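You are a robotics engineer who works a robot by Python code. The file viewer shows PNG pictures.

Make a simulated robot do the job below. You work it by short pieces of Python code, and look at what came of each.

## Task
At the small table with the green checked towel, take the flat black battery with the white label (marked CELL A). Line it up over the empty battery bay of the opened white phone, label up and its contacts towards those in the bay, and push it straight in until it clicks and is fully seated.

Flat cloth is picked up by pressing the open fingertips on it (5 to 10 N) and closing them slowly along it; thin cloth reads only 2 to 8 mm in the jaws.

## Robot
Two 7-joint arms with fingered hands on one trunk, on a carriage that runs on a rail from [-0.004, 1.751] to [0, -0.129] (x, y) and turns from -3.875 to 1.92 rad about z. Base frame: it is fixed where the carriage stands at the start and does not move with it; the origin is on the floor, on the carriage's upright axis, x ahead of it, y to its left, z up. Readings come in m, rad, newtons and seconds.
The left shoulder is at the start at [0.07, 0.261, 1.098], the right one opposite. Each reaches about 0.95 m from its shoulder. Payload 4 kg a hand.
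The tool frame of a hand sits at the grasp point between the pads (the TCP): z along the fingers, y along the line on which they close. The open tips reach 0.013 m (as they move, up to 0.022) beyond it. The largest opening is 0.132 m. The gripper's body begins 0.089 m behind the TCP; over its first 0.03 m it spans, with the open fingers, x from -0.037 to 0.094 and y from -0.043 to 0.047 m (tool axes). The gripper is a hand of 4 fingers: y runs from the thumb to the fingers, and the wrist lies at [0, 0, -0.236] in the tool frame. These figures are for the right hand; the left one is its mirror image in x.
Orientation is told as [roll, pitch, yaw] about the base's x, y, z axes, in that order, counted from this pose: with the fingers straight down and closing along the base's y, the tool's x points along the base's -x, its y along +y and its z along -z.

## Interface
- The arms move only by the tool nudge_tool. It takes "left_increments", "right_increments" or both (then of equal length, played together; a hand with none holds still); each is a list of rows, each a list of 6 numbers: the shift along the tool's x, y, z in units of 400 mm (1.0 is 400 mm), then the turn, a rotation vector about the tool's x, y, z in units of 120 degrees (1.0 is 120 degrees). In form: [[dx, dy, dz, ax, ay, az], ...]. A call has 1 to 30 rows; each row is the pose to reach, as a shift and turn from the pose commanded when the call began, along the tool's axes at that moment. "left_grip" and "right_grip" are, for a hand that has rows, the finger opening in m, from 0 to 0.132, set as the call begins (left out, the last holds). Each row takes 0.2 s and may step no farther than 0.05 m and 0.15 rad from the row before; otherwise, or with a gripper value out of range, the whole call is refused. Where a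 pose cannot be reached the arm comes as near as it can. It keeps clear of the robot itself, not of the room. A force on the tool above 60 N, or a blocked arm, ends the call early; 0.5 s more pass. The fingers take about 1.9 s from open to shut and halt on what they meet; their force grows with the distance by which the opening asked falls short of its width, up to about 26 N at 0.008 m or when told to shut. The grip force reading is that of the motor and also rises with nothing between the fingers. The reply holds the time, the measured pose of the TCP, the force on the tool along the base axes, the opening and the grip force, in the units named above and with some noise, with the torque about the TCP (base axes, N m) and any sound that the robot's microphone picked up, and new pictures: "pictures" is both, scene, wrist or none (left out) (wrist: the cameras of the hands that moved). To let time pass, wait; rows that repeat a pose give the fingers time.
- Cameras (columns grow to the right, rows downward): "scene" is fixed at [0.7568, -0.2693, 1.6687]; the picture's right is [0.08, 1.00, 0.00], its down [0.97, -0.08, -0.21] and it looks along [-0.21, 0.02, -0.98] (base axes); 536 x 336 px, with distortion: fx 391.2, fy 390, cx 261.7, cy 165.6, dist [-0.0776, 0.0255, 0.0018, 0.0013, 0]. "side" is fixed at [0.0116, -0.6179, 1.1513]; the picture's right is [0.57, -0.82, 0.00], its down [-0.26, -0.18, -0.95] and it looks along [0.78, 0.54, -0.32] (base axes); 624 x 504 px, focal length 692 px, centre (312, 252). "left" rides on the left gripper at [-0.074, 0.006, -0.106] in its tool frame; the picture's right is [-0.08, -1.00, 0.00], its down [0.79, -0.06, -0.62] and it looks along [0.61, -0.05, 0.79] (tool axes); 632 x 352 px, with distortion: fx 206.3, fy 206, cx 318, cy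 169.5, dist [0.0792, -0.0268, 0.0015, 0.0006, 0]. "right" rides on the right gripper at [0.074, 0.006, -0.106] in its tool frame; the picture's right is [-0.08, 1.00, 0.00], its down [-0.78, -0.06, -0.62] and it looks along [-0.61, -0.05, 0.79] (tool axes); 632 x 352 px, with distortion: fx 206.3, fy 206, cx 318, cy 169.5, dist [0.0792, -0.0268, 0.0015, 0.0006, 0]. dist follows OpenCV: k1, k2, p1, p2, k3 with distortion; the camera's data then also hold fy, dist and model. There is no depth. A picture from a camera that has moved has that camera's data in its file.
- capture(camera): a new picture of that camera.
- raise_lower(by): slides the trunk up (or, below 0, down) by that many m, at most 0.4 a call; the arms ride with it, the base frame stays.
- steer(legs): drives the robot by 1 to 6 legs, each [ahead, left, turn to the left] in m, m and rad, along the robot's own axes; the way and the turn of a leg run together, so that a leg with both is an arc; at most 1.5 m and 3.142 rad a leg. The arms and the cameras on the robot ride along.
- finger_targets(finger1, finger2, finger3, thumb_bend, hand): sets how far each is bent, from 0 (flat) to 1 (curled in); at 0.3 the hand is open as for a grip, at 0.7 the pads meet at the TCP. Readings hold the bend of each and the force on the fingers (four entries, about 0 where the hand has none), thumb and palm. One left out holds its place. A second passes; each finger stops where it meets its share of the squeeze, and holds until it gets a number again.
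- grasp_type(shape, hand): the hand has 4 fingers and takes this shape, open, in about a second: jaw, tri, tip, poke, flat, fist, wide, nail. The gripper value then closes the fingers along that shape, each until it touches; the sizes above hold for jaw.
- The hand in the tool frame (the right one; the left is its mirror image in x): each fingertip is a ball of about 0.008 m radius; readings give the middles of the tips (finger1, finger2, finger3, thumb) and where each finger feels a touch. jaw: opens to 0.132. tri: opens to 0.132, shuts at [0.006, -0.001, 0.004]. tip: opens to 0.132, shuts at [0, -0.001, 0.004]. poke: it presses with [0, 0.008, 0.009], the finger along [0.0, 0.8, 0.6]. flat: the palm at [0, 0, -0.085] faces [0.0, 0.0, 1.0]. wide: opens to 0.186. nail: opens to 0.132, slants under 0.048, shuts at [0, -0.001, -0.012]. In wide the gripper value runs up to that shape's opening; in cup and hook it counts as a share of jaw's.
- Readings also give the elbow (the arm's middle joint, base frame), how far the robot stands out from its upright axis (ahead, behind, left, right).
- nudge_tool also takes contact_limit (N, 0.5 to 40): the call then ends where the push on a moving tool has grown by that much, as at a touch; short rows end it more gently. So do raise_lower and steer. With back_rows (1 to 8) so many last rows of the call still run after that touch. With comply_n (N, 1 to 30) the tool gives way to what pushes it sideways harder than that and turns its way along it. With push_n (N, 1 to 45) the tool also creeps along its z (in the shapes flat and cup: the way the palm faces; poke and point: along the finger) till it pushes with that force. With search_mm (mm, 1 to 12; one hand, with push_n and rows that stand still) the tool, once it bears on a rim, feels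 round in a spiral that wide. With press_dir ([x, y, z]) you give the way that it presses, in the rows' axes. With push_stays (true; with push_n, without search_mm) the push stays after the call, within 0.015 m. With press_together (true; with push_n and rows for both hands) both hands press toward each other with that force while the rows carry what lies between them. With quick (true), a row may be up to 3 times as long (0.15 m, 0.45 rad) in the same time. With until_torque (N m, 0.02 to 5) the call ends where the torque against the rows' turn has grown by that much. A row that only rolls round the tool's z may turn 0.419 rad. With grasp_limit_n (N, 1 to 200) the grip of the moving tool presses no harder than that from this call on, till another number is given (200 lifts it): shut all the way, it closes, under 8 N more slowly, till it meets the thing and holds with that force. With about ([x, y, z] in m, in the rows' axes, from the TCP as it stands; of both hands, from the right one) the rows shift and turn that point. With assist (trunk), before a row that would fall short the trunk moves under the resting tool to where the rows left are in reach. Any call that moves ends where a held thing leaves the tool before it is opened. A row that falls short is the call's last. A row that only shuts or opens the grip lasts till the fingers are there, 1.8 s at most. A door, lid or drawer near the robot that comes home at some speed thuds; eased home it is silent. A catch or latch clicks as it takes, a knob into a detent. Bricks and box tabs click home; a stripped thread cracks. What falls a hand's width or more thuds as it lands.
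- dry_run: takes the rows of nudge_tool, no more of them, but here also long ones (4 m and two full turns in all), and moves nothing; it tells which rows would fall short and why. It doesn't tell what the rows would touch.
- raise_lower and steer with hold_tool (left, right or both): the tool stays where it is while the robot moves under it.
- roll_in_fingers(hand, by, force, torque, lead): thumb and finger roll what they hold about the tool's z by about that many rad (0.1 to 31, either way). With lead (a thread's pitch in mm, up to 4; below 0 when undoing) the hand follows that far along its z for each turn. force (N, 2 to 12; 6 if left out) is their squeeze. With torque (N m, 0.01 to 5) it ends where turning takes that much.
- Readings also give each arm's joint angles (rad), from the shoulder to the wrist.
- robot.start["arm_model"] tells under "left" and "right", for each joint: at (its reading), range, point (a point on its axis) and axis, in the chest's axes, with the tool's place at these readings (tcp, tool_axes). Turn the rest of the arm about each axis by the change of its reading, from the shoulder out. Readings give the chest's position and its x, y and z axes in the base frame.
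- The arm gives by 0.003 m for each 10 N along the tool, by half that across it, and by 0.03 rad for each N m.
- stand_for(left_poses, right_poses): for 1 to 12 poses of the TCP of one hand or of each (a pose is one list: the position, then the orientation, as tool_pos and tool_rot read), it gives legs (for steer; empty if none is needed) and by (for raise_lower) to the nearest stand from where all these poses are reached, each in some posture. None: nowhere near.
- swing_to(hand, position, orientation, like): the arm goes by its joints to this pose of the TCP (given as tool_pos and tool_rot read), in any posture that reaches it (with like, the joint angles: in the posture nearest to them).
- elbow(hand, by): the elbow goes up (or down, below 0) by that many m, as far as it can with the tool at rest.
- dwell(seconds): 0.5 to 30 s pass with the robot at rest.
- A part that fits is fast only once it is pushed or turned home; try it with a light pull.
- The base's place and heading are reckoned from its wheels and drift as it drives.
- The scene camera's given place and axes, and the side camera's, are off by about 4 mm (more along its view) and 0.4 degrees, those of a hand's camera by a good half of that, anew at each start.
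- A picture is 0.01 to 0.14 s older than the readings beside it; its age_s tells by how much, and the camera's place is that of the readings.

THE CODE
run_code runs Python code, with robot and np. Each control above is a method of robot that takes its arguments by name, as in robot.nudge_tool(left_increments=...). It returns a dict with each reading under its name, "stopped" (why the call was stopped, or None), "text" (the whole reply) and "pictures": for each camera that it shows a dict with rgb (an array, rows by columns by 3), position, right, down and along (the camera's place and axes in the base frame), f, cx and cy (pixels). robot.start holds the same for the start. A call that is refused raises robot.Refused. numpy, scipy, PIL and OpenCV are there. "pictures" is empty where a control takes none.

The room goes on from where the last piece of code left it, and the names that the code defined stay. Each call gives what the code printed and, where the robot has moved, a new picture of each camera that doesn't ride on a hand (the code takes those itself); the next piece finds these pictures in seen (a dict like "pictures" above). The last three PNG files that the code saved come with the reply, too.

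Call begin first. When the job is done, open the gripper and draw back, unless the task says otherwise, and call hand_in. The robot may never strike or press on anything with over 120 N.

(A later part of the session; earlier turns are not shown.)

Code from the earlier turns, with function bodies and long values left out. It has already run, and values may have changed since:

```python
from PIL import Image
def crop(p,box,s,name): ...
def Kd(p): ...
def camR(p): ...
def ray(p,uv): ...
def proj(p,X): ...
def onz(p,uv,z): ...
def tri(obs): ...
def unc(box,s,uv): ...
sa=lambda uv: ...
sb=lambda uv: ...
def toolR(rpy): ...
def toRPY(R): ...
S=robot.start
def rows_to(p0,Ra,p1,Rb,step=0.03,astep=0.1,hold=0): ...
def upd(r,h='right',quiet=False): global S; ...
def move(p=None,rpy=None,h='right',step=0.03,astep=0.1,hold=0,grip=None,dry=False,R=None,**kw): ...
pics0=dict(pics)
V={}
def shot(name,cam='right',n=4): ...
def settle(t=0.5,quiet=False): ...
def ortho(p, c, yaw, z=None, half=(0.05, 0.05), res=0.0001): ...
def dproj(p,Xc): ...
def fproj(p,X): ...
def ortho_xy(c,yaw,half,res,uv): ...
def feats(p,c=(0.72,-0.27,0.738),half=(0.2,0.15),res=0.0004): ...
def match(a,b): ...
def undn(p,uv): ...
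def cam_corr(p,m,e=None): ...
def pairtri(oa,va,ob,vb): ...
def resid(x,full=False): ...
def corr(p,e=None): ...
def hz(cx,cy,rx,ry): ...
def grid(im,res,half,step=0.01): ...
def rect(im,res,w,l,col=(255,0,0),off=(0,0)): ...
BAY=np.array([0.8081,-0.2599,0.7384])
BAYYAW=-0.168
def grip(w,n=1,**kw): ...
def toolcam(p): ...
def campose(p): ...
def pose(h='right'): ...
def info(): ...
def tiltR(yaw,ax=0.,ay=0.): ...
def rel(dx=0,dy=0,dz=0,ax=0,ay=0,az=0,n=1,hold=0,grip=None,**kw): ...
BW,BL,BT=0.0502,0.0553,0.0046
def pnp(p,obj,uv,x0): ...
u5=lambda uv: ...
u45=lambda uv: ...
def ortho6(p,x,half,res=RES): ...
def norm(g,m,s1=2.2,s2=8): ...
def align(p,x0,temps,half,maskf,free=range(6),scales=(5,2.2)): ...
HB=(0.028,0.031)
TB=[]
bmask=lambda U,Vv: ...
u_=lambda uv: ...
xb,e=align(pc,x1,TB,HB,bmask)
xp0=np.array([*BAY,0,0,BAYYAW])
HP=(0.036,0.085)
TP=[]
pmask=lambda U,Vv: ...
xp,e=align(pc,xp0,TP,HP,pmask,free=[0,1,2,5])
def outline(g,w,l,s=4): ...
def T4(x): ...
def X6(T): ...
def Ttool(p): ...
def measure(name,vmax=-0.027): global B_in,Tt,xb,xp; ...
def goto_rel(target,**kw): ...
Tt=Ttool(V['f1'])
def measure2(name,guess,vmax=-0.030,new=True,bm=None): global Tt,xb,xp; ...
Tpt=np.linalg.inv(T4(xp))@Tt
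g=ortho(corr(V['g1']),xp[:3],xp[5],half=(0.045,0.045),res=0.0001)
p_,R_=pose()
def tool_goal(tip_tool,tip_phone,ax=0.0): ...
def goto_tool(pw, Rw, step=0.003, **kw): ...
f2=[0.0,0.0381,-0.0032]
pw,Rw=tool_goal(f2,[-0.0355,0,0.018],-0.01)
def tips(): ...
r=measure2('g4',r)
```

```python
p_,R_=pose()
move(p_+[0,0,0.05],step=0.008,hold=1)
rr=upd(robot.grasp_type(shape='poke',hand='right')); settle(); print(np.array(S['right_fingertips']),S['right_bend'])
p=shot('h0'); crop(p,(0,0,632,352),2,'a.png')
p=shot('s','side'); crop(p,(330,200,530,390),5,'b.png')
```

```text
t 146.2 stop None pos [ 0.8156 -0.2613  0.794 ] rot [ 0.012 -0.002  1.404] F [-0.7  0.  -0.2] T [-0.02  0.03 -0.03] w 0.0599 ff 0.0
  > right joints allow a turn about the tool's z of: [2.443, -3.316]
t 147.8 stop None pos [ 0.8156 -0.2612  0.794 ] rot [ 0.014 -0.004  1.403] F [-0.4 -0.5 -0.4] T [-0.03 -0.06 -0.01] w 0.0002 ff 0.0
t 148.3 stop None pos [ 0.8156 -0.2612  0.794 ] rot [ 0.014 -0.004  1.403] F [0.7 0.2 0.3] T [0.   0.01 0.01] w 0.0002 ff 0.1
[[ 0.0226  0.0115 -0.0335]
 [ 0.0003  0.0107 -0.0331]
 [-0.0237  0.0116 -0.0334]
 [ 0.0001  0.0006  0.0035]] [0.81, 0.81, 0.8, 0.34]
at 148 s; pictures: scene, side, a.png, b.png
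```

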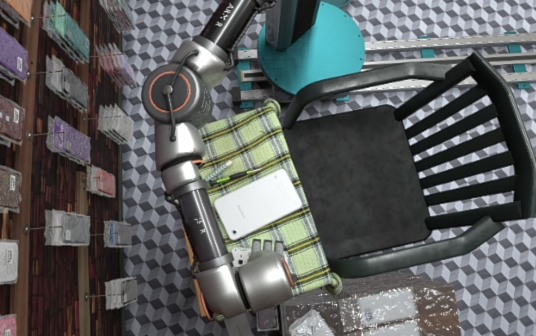

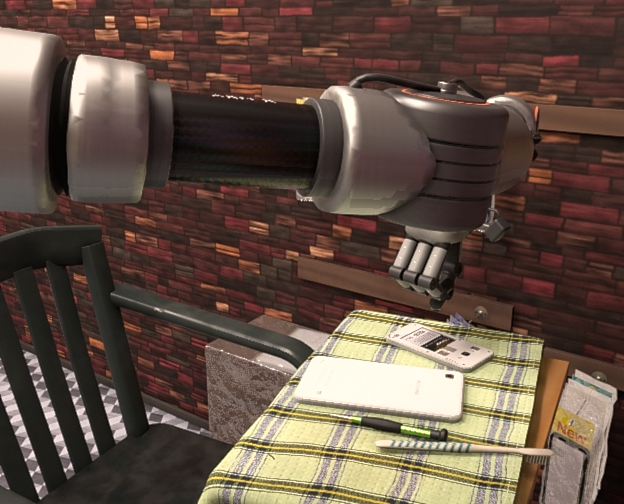

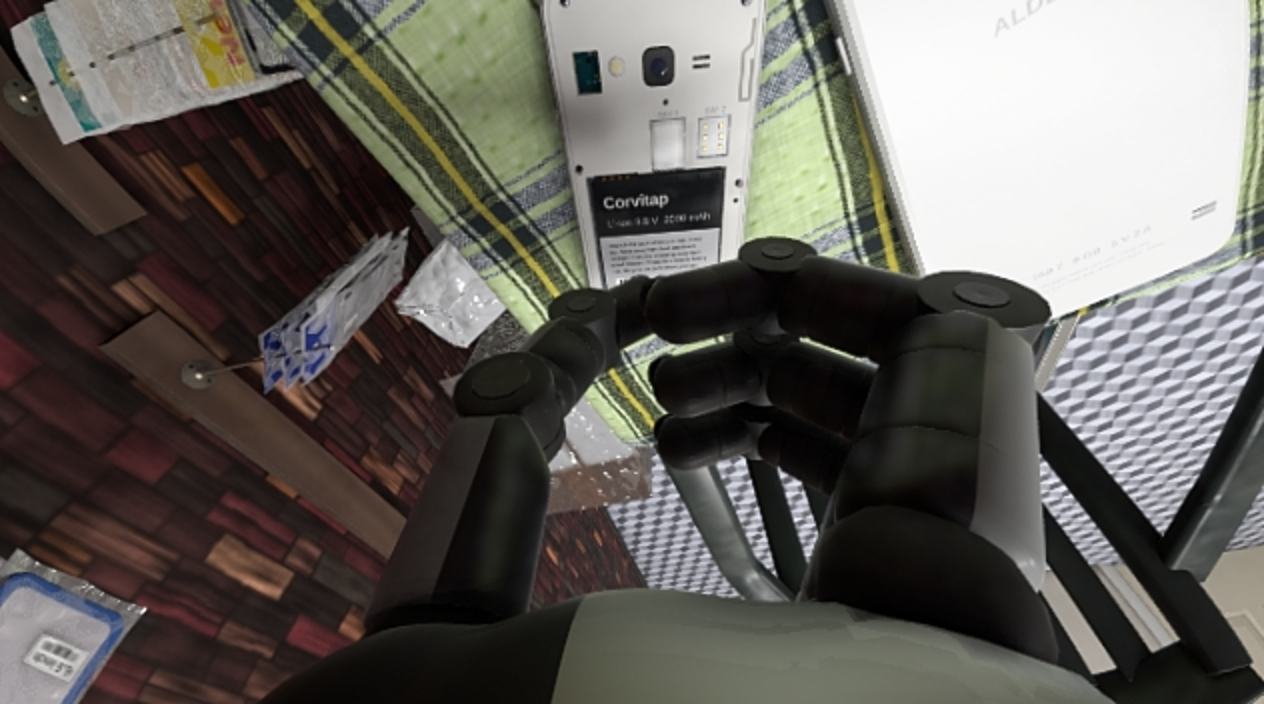

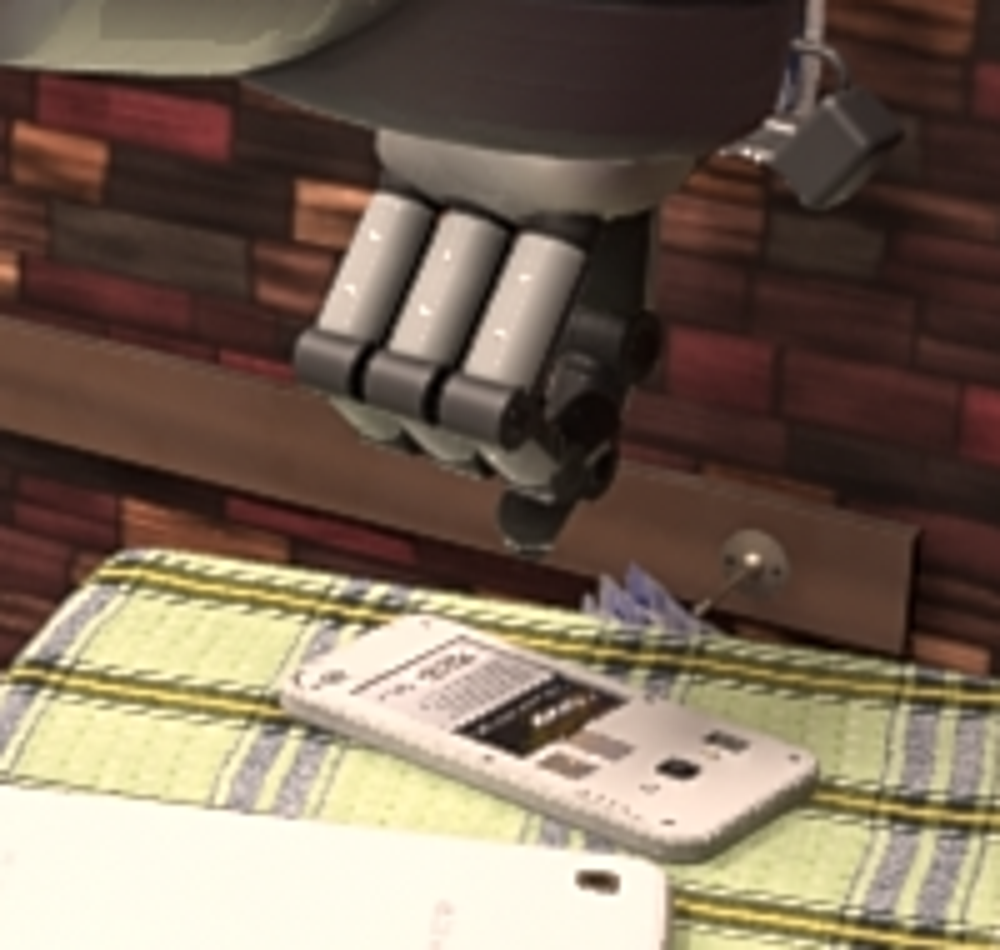

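```python
Rw=tiltR(np.pi/2+BAYYAW)
move([BAY[0]+0.0005,BAY[1]+0.001,0.760],R=Rw,step=0.008,hold=2); settle(quiet=True); info()
rel(dz=0.014,n=14,contact_limit=2.5); info()
rr=rel(hold=8,push_n=6,press_dir=[0,0,1]); info(); print([k for k in rr.keys() if not k.startswith(('left_','right_'))])
p=shot('h1'); crop(p,(190,20,450,240),4.5,'a.png')
p=shot('s','side'); crop(p,(350,270,510,390),7,'b.png')
```

```text
t 149.7 stop None pos [ 0.8092 -0.2586  0.7612] rot [-0.002 -0.005  1.401] F [-0.4  0.5 -0.3] T [-0.03  0.03 -0.03] w 0.0002 ff 0.1
  > right joints allow a turn about the tool's z of: [2.443, -3.491]
campose [ 0.809  -0.2584  0.7607] [-0.002  -0.0033  1.4049] meanF [-0.13, 0.18, 0.21] fing [0.1, 0.1, 0.0, 0.0, 0.0, 0.0] touch None
t 153.0 stop stopped in row 11 (right hand): the force on the tool changed by as much as was asked; the commanded pose now lies on the row's line, as far along as the tool got pos [ 0.8079 -0.2581  0.754 ] rot [-0.002 -0.005  1.401] F [0.2 0.1 0.4] T [ 0.05  0.01 -0.01] w 0.0002 ff 0.0
  > right joints allow a turn about the tool's z of: [2.443, -3.491]
  > heard: snap
  > stopped in row 11 (right hand): the force on the tool changed by as much as was asked; the commanded pose now lies on the row's line, as far along as the tool got
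campose [ 0.8081 -0.2587  0.7532] [-0.0036 -0.0013  1.4028] meanF None fing [0.0, 0.0, 0.0, 0.0, 0.9, 0.0] touch [None, None, None, [0.0006, 0.0031, 0.015]]
t 155.2 stop None pos [ 0.8082 -0.2582  0.7536] rot [-0.003 -0.005  1.401] F [ 0.1 -0.3  7.8] T [-0.04  0.04  0.02] w 0.0002 ff 0.1
  > right joints allow a turn about the tool's z of: [2.443, -3.491]
campose [ 0.8082 -0.2579  0.7529] [-0.0049 -0.0044  1.4037] meanF [1.11, -0.3, 5.52] fing [0.0, 0.0, 0.0, 0.0, 7.0, 0.0] touch [None, None, None, [0.0023, 0.0026, 0.0141]]
['stopped', 'text', 't', "right joints allow a turn about the tool's z of", 'trunk travel left (down, up)', 'robot x, y, heading', 'stands out', 'chest position', 'chest axes', 'pictures']
at 155 s; pictures: scene, side, a.png, b.png
```

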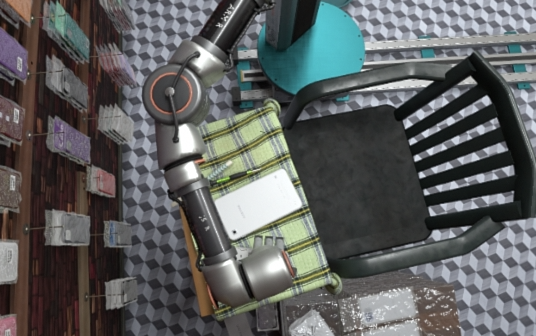

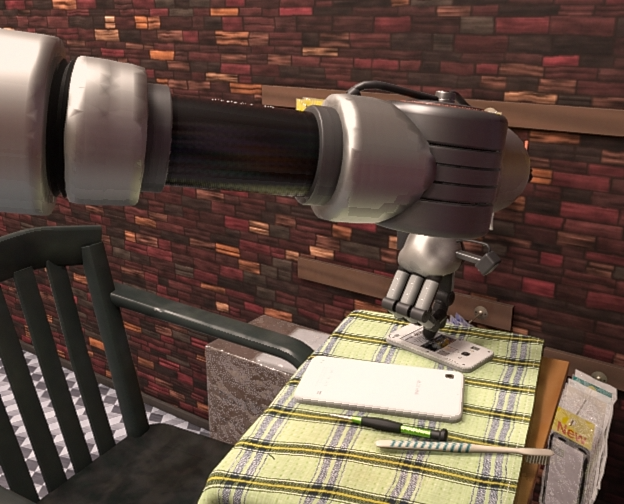

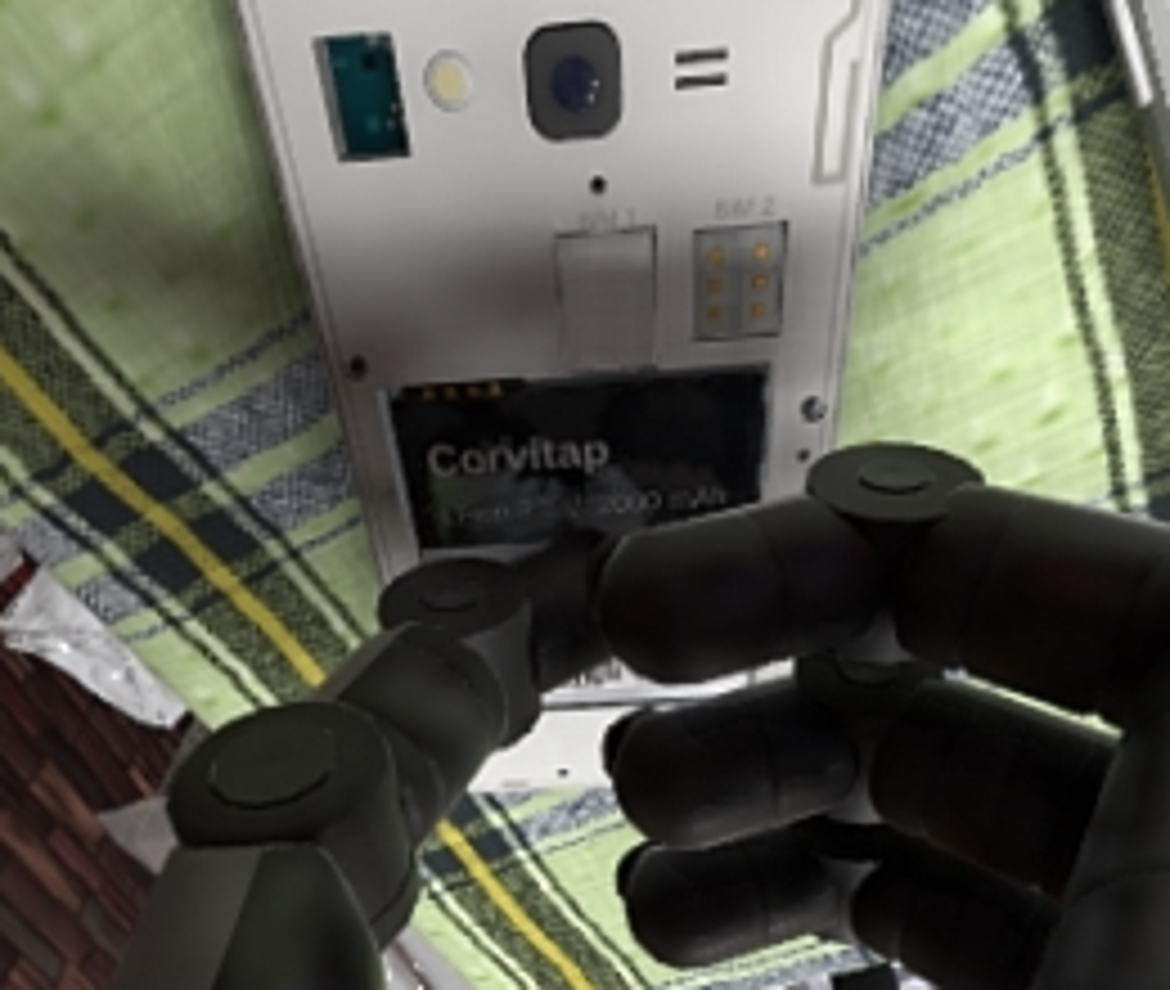

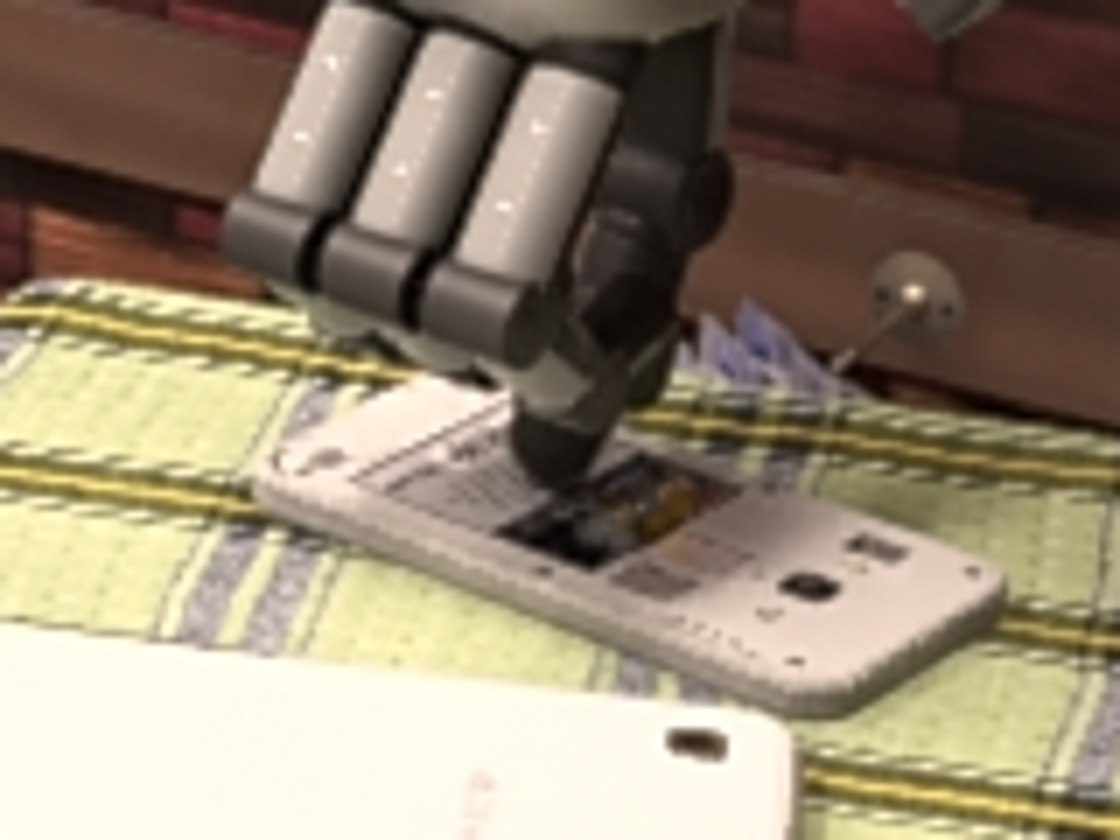

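```python
rel(dz=-0.006,n=3); rel(dz=-0.045,n=5,hold=1)
upd(robot.grasp_type(shape='jaw',hand='right'))
move([BAY[0],BAY[1],0.775],R=Rw,step=0.01,hold=2); settle(quiet=True)
r=measure2('k1',[0,0,0,0,0,0]); crop(V['k1'],(210,0,430,200),5,'a.png')
move([BAY[0]+0.004,BAY[1]+0.022,0.775],R=Rw,step=0.01,hold=2); settle(quiet=True)
r=measure2('k2',[0,0,0,0,0,0])
g=ortho(corr(V['k2']),xp[:3],xp[5],half=(0.045,0.045),res=0.0001); Image.fromarray((255*(g/255.)**0.7).astype(np.uint8)).save('b.png')
```

```text
t 156.2 stop None pos [ 0.8076 -0.2579  0.7563] rot [-0.002 -0.005  1.401] F [ 0.1 -0.1  0.5] T [-0.01  0.    0.  ] w 0.0002 ff 0.1
  > right joints allow a turn about the tool's z of: [2.443, -3.491]
t 157.6 stop None pos [ 0.8081 -0.2582  0.8002] rot [-0.002 -0.005  1.401] F [0.3 0.3 1. ] T [-0.01  0.02  0.01] w 0.0002 ff 0.0
  > right joints allow a turn about the tool's z of: [2.443, -3.491]
t 158.5 stop None pos [ 0.8081 -0.258   0.7998] rot [-0.002 -0.005  1.401] F [-0.1 -0.4  0. ] T [-0.03  0.   -0.03] w 0.1314 ff 0.0
t 159.7 stop None pos [ 0.8071 -0.2576  0.7761] rot [-0.002 -0.005  1.401] F [0.2 0.6 0.1] T [ 0.02 -0.01 -0.02] w 0.132 ff 0.1
  > right joints allow a turn about the tool's z of: [2.443, -3.491]
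bat in phone (mm) [ 0.2715  0.1908 -0.091 ] rot [0.0019 0.0035 0.0085] res 0.43 0.36 | phone [0.7461 0.1259 0.3652 1.9268]
[[ 25.6062 -27.244   -0.231 ]
 [-24.5917 -27.6723  -0.0541]
 [ 25.1348  28.0539  -0.1278]
 [-25.0631  27.6256   0.0491]]
tool in phone [-1.1387  1.9789 38.2735]
t 161.5 stop None pos [ 0.8119 -0.2382  0.7743] rot [ 0.005 -0.003  1.403] F [ 0.1  0.4 -0.3] T [ 0.01  0.03 -0.02] w 0.132 ff 0.1
  > right joints allow a turn about the tool's z of: [2.443, -3.491]
bat in phone (mm) [ 0.2724  0.591  -0.7589] rot [0.0052 0.0077 0.0084] res 0.41 0.73 | phone [-0.9615 -0.4275 -0.0097  2.0904]
[[ 25.6024 -26.8464  -1.0959]
 [-24.5944 -27.269   -0.7093]
 [ 25.1391  28.4509  -0.8084]
 [-25.0576  28.0283  -0.4218]]
tool in phone [-0.5499 21.9273 35.6464]
at 162 s; pictures: scene, side, a.png, b.png
```

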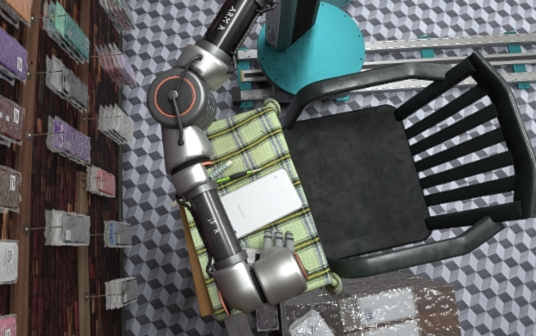

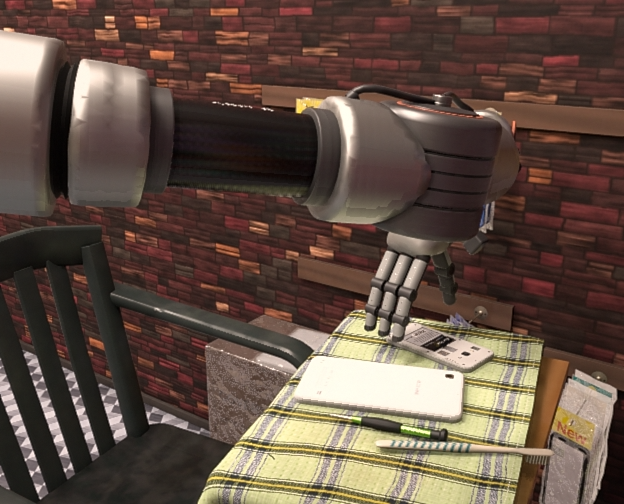

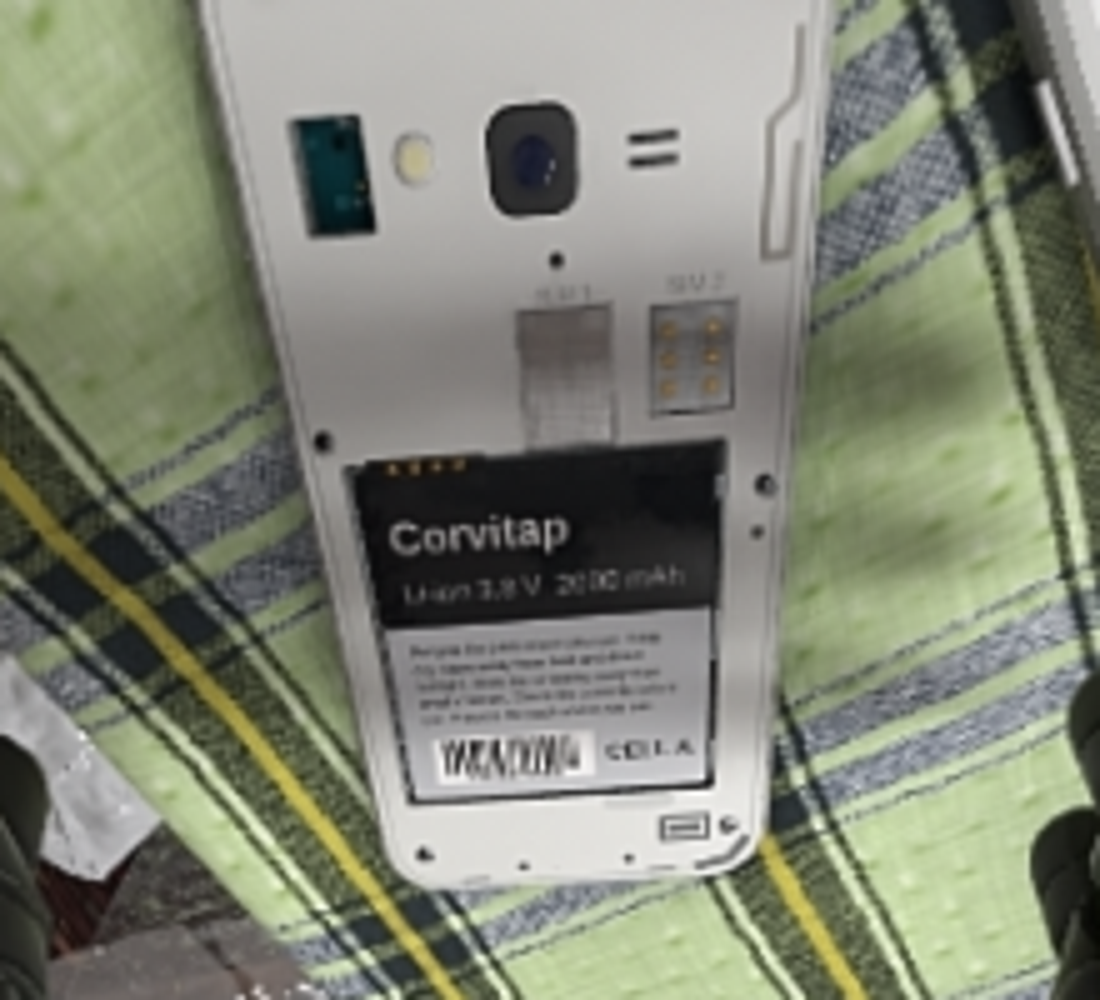

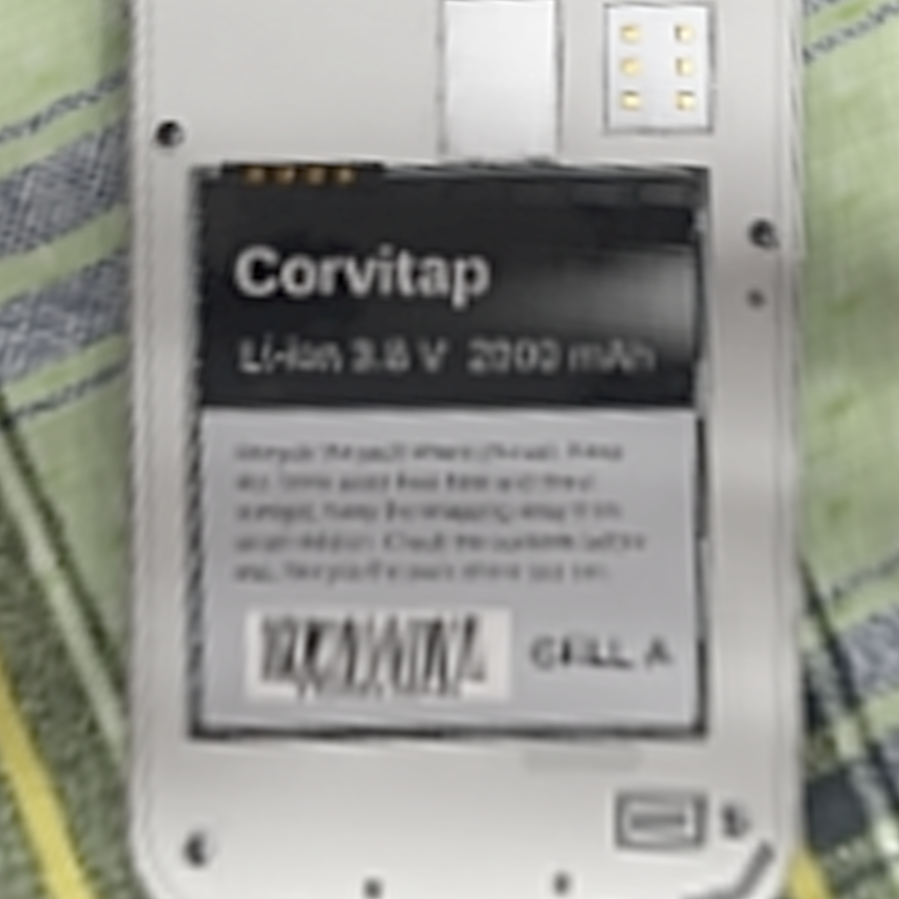

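```python
move([BAY[0]-0.01,BAY[1]+0.03,0.87],R=Rw,step=0.02)
move([0.67,-0.06,0.99],[0,0,1.0],step=0.025,hold=2); settle()
a=shot('fs','scene'); b=shot('fd','side')
crop(np.hstack([pics0['scene']['rgb'][100:330,155:355],a['rgb'][100:330,155:355]]),(0,0,400,230),3.5,'a.png')
crop(np.vstack([pics0['side']['rgb'][300:490,270:570],b['rgb'][300:490,270:570]]),(0,0,300,380),3,'b.png')
```

```text
t 163.4 stop None pos [ 0.7991 -0.23    0.8684] rot [ 0.004 -0.002  1.398] F [-0.5  0.6 -0.4] T [0. 0. 0.] w 0.132 ff 0.0
  > right joints allow a turn about the tool's z of: [2.443, -3.491]
t 165.9 stop None pos [ 0.6739 -0.0607  0.9908] rot [-0.009  0.     1.002] F [-0.5  0.2 -0.2] T [ 0.02 -0.02 -0.02] w 0.132 ff 0.2
  > right joints allow a turn about the tool's z of: [1.396, -4.538]
t 166.4 stop None pos [ 0.6739 -0.0602  0.9908] rot [-0.008  0.     1.002] F [-0.2  0.6  1.1] T [0.01 0.   0.03] w 0.132 ff 0.1
at 166 s; pictures: scene, side, a.png, b.png
```

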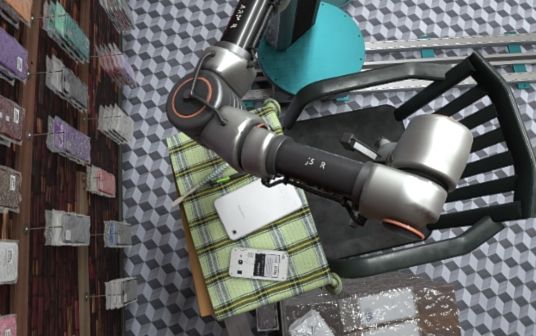

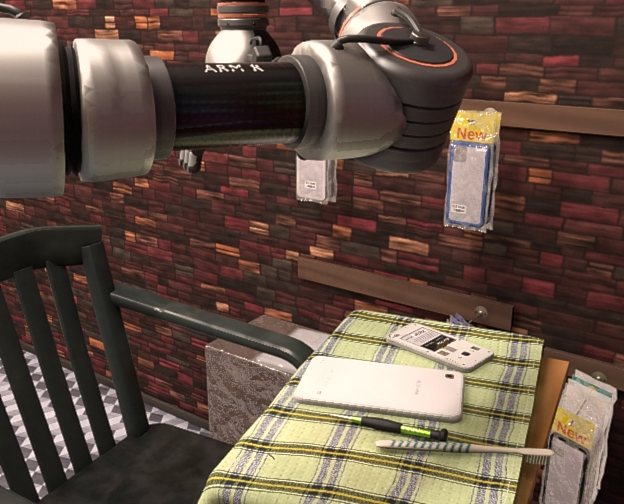

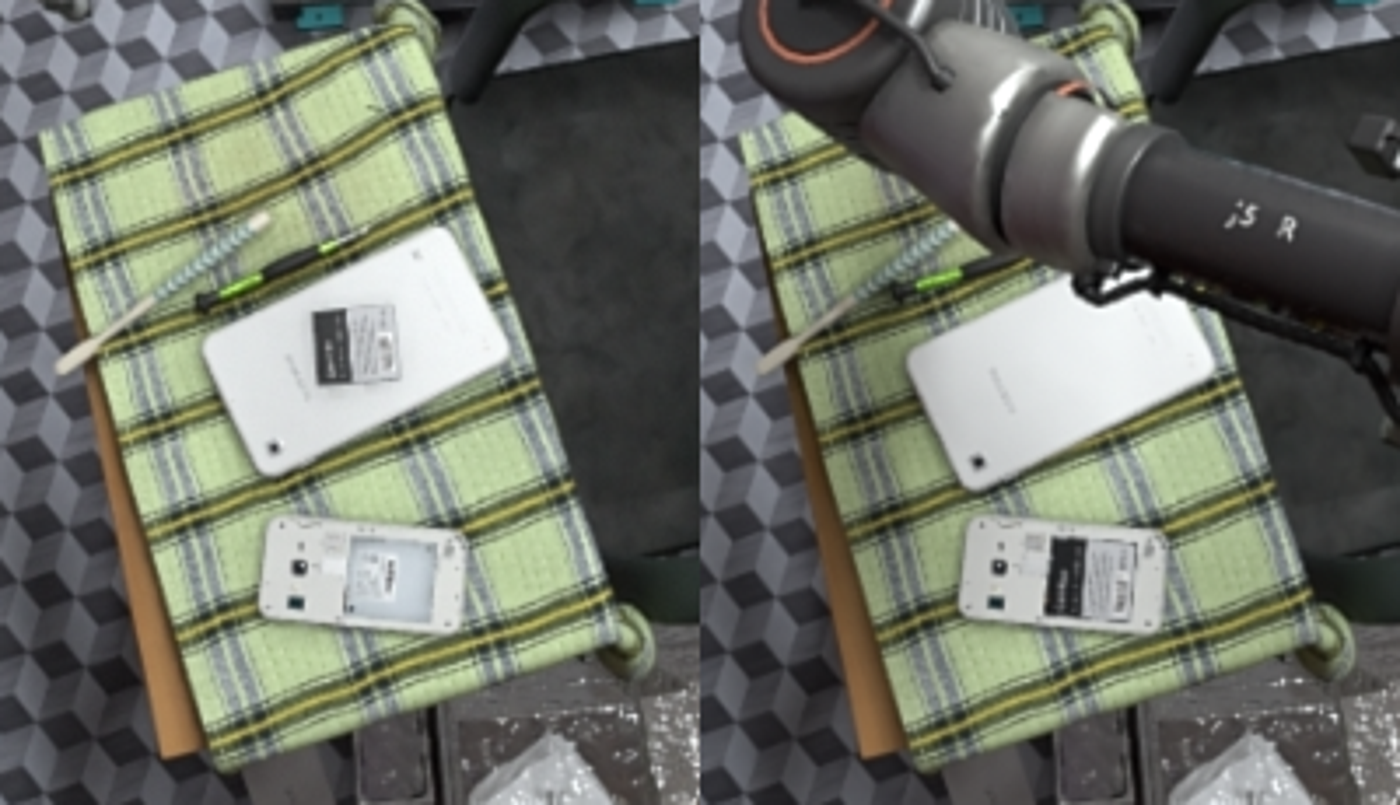

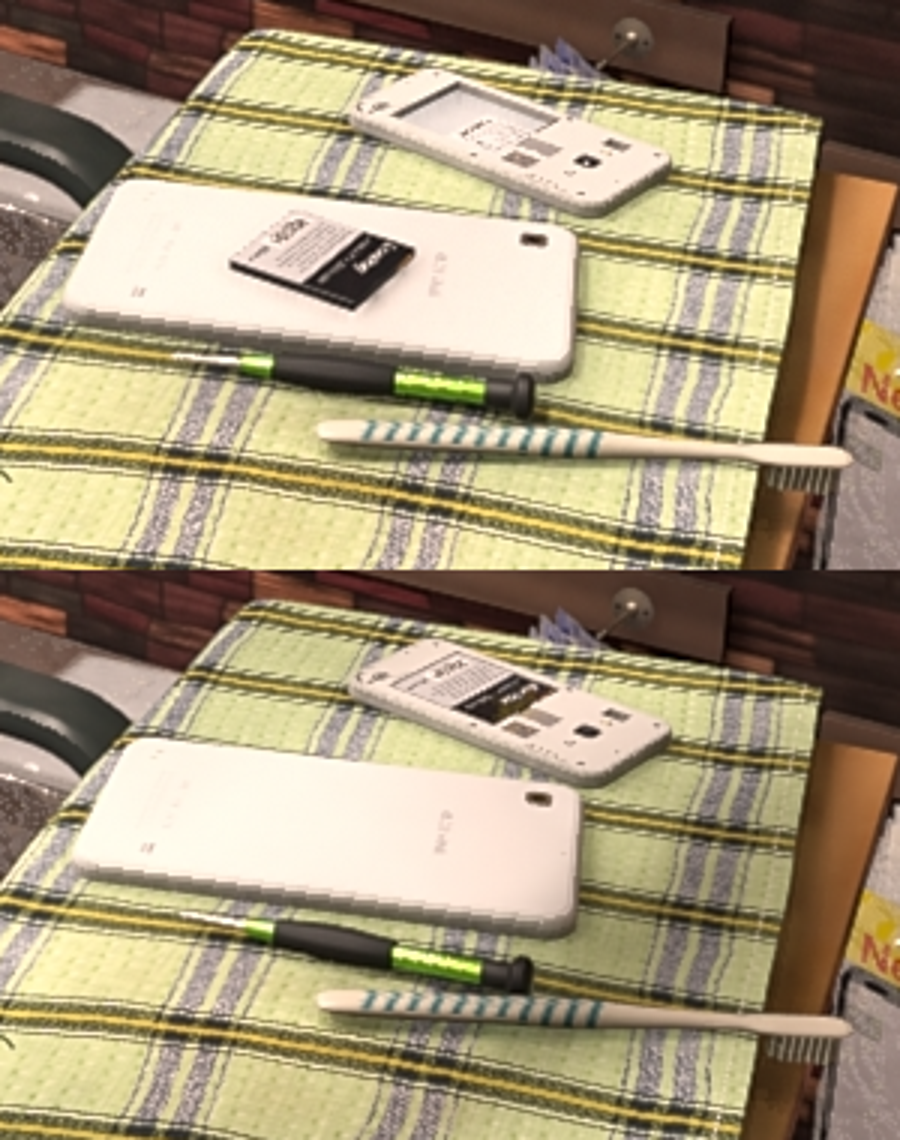

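Request:
hand_in()

```text
Handed in.
```

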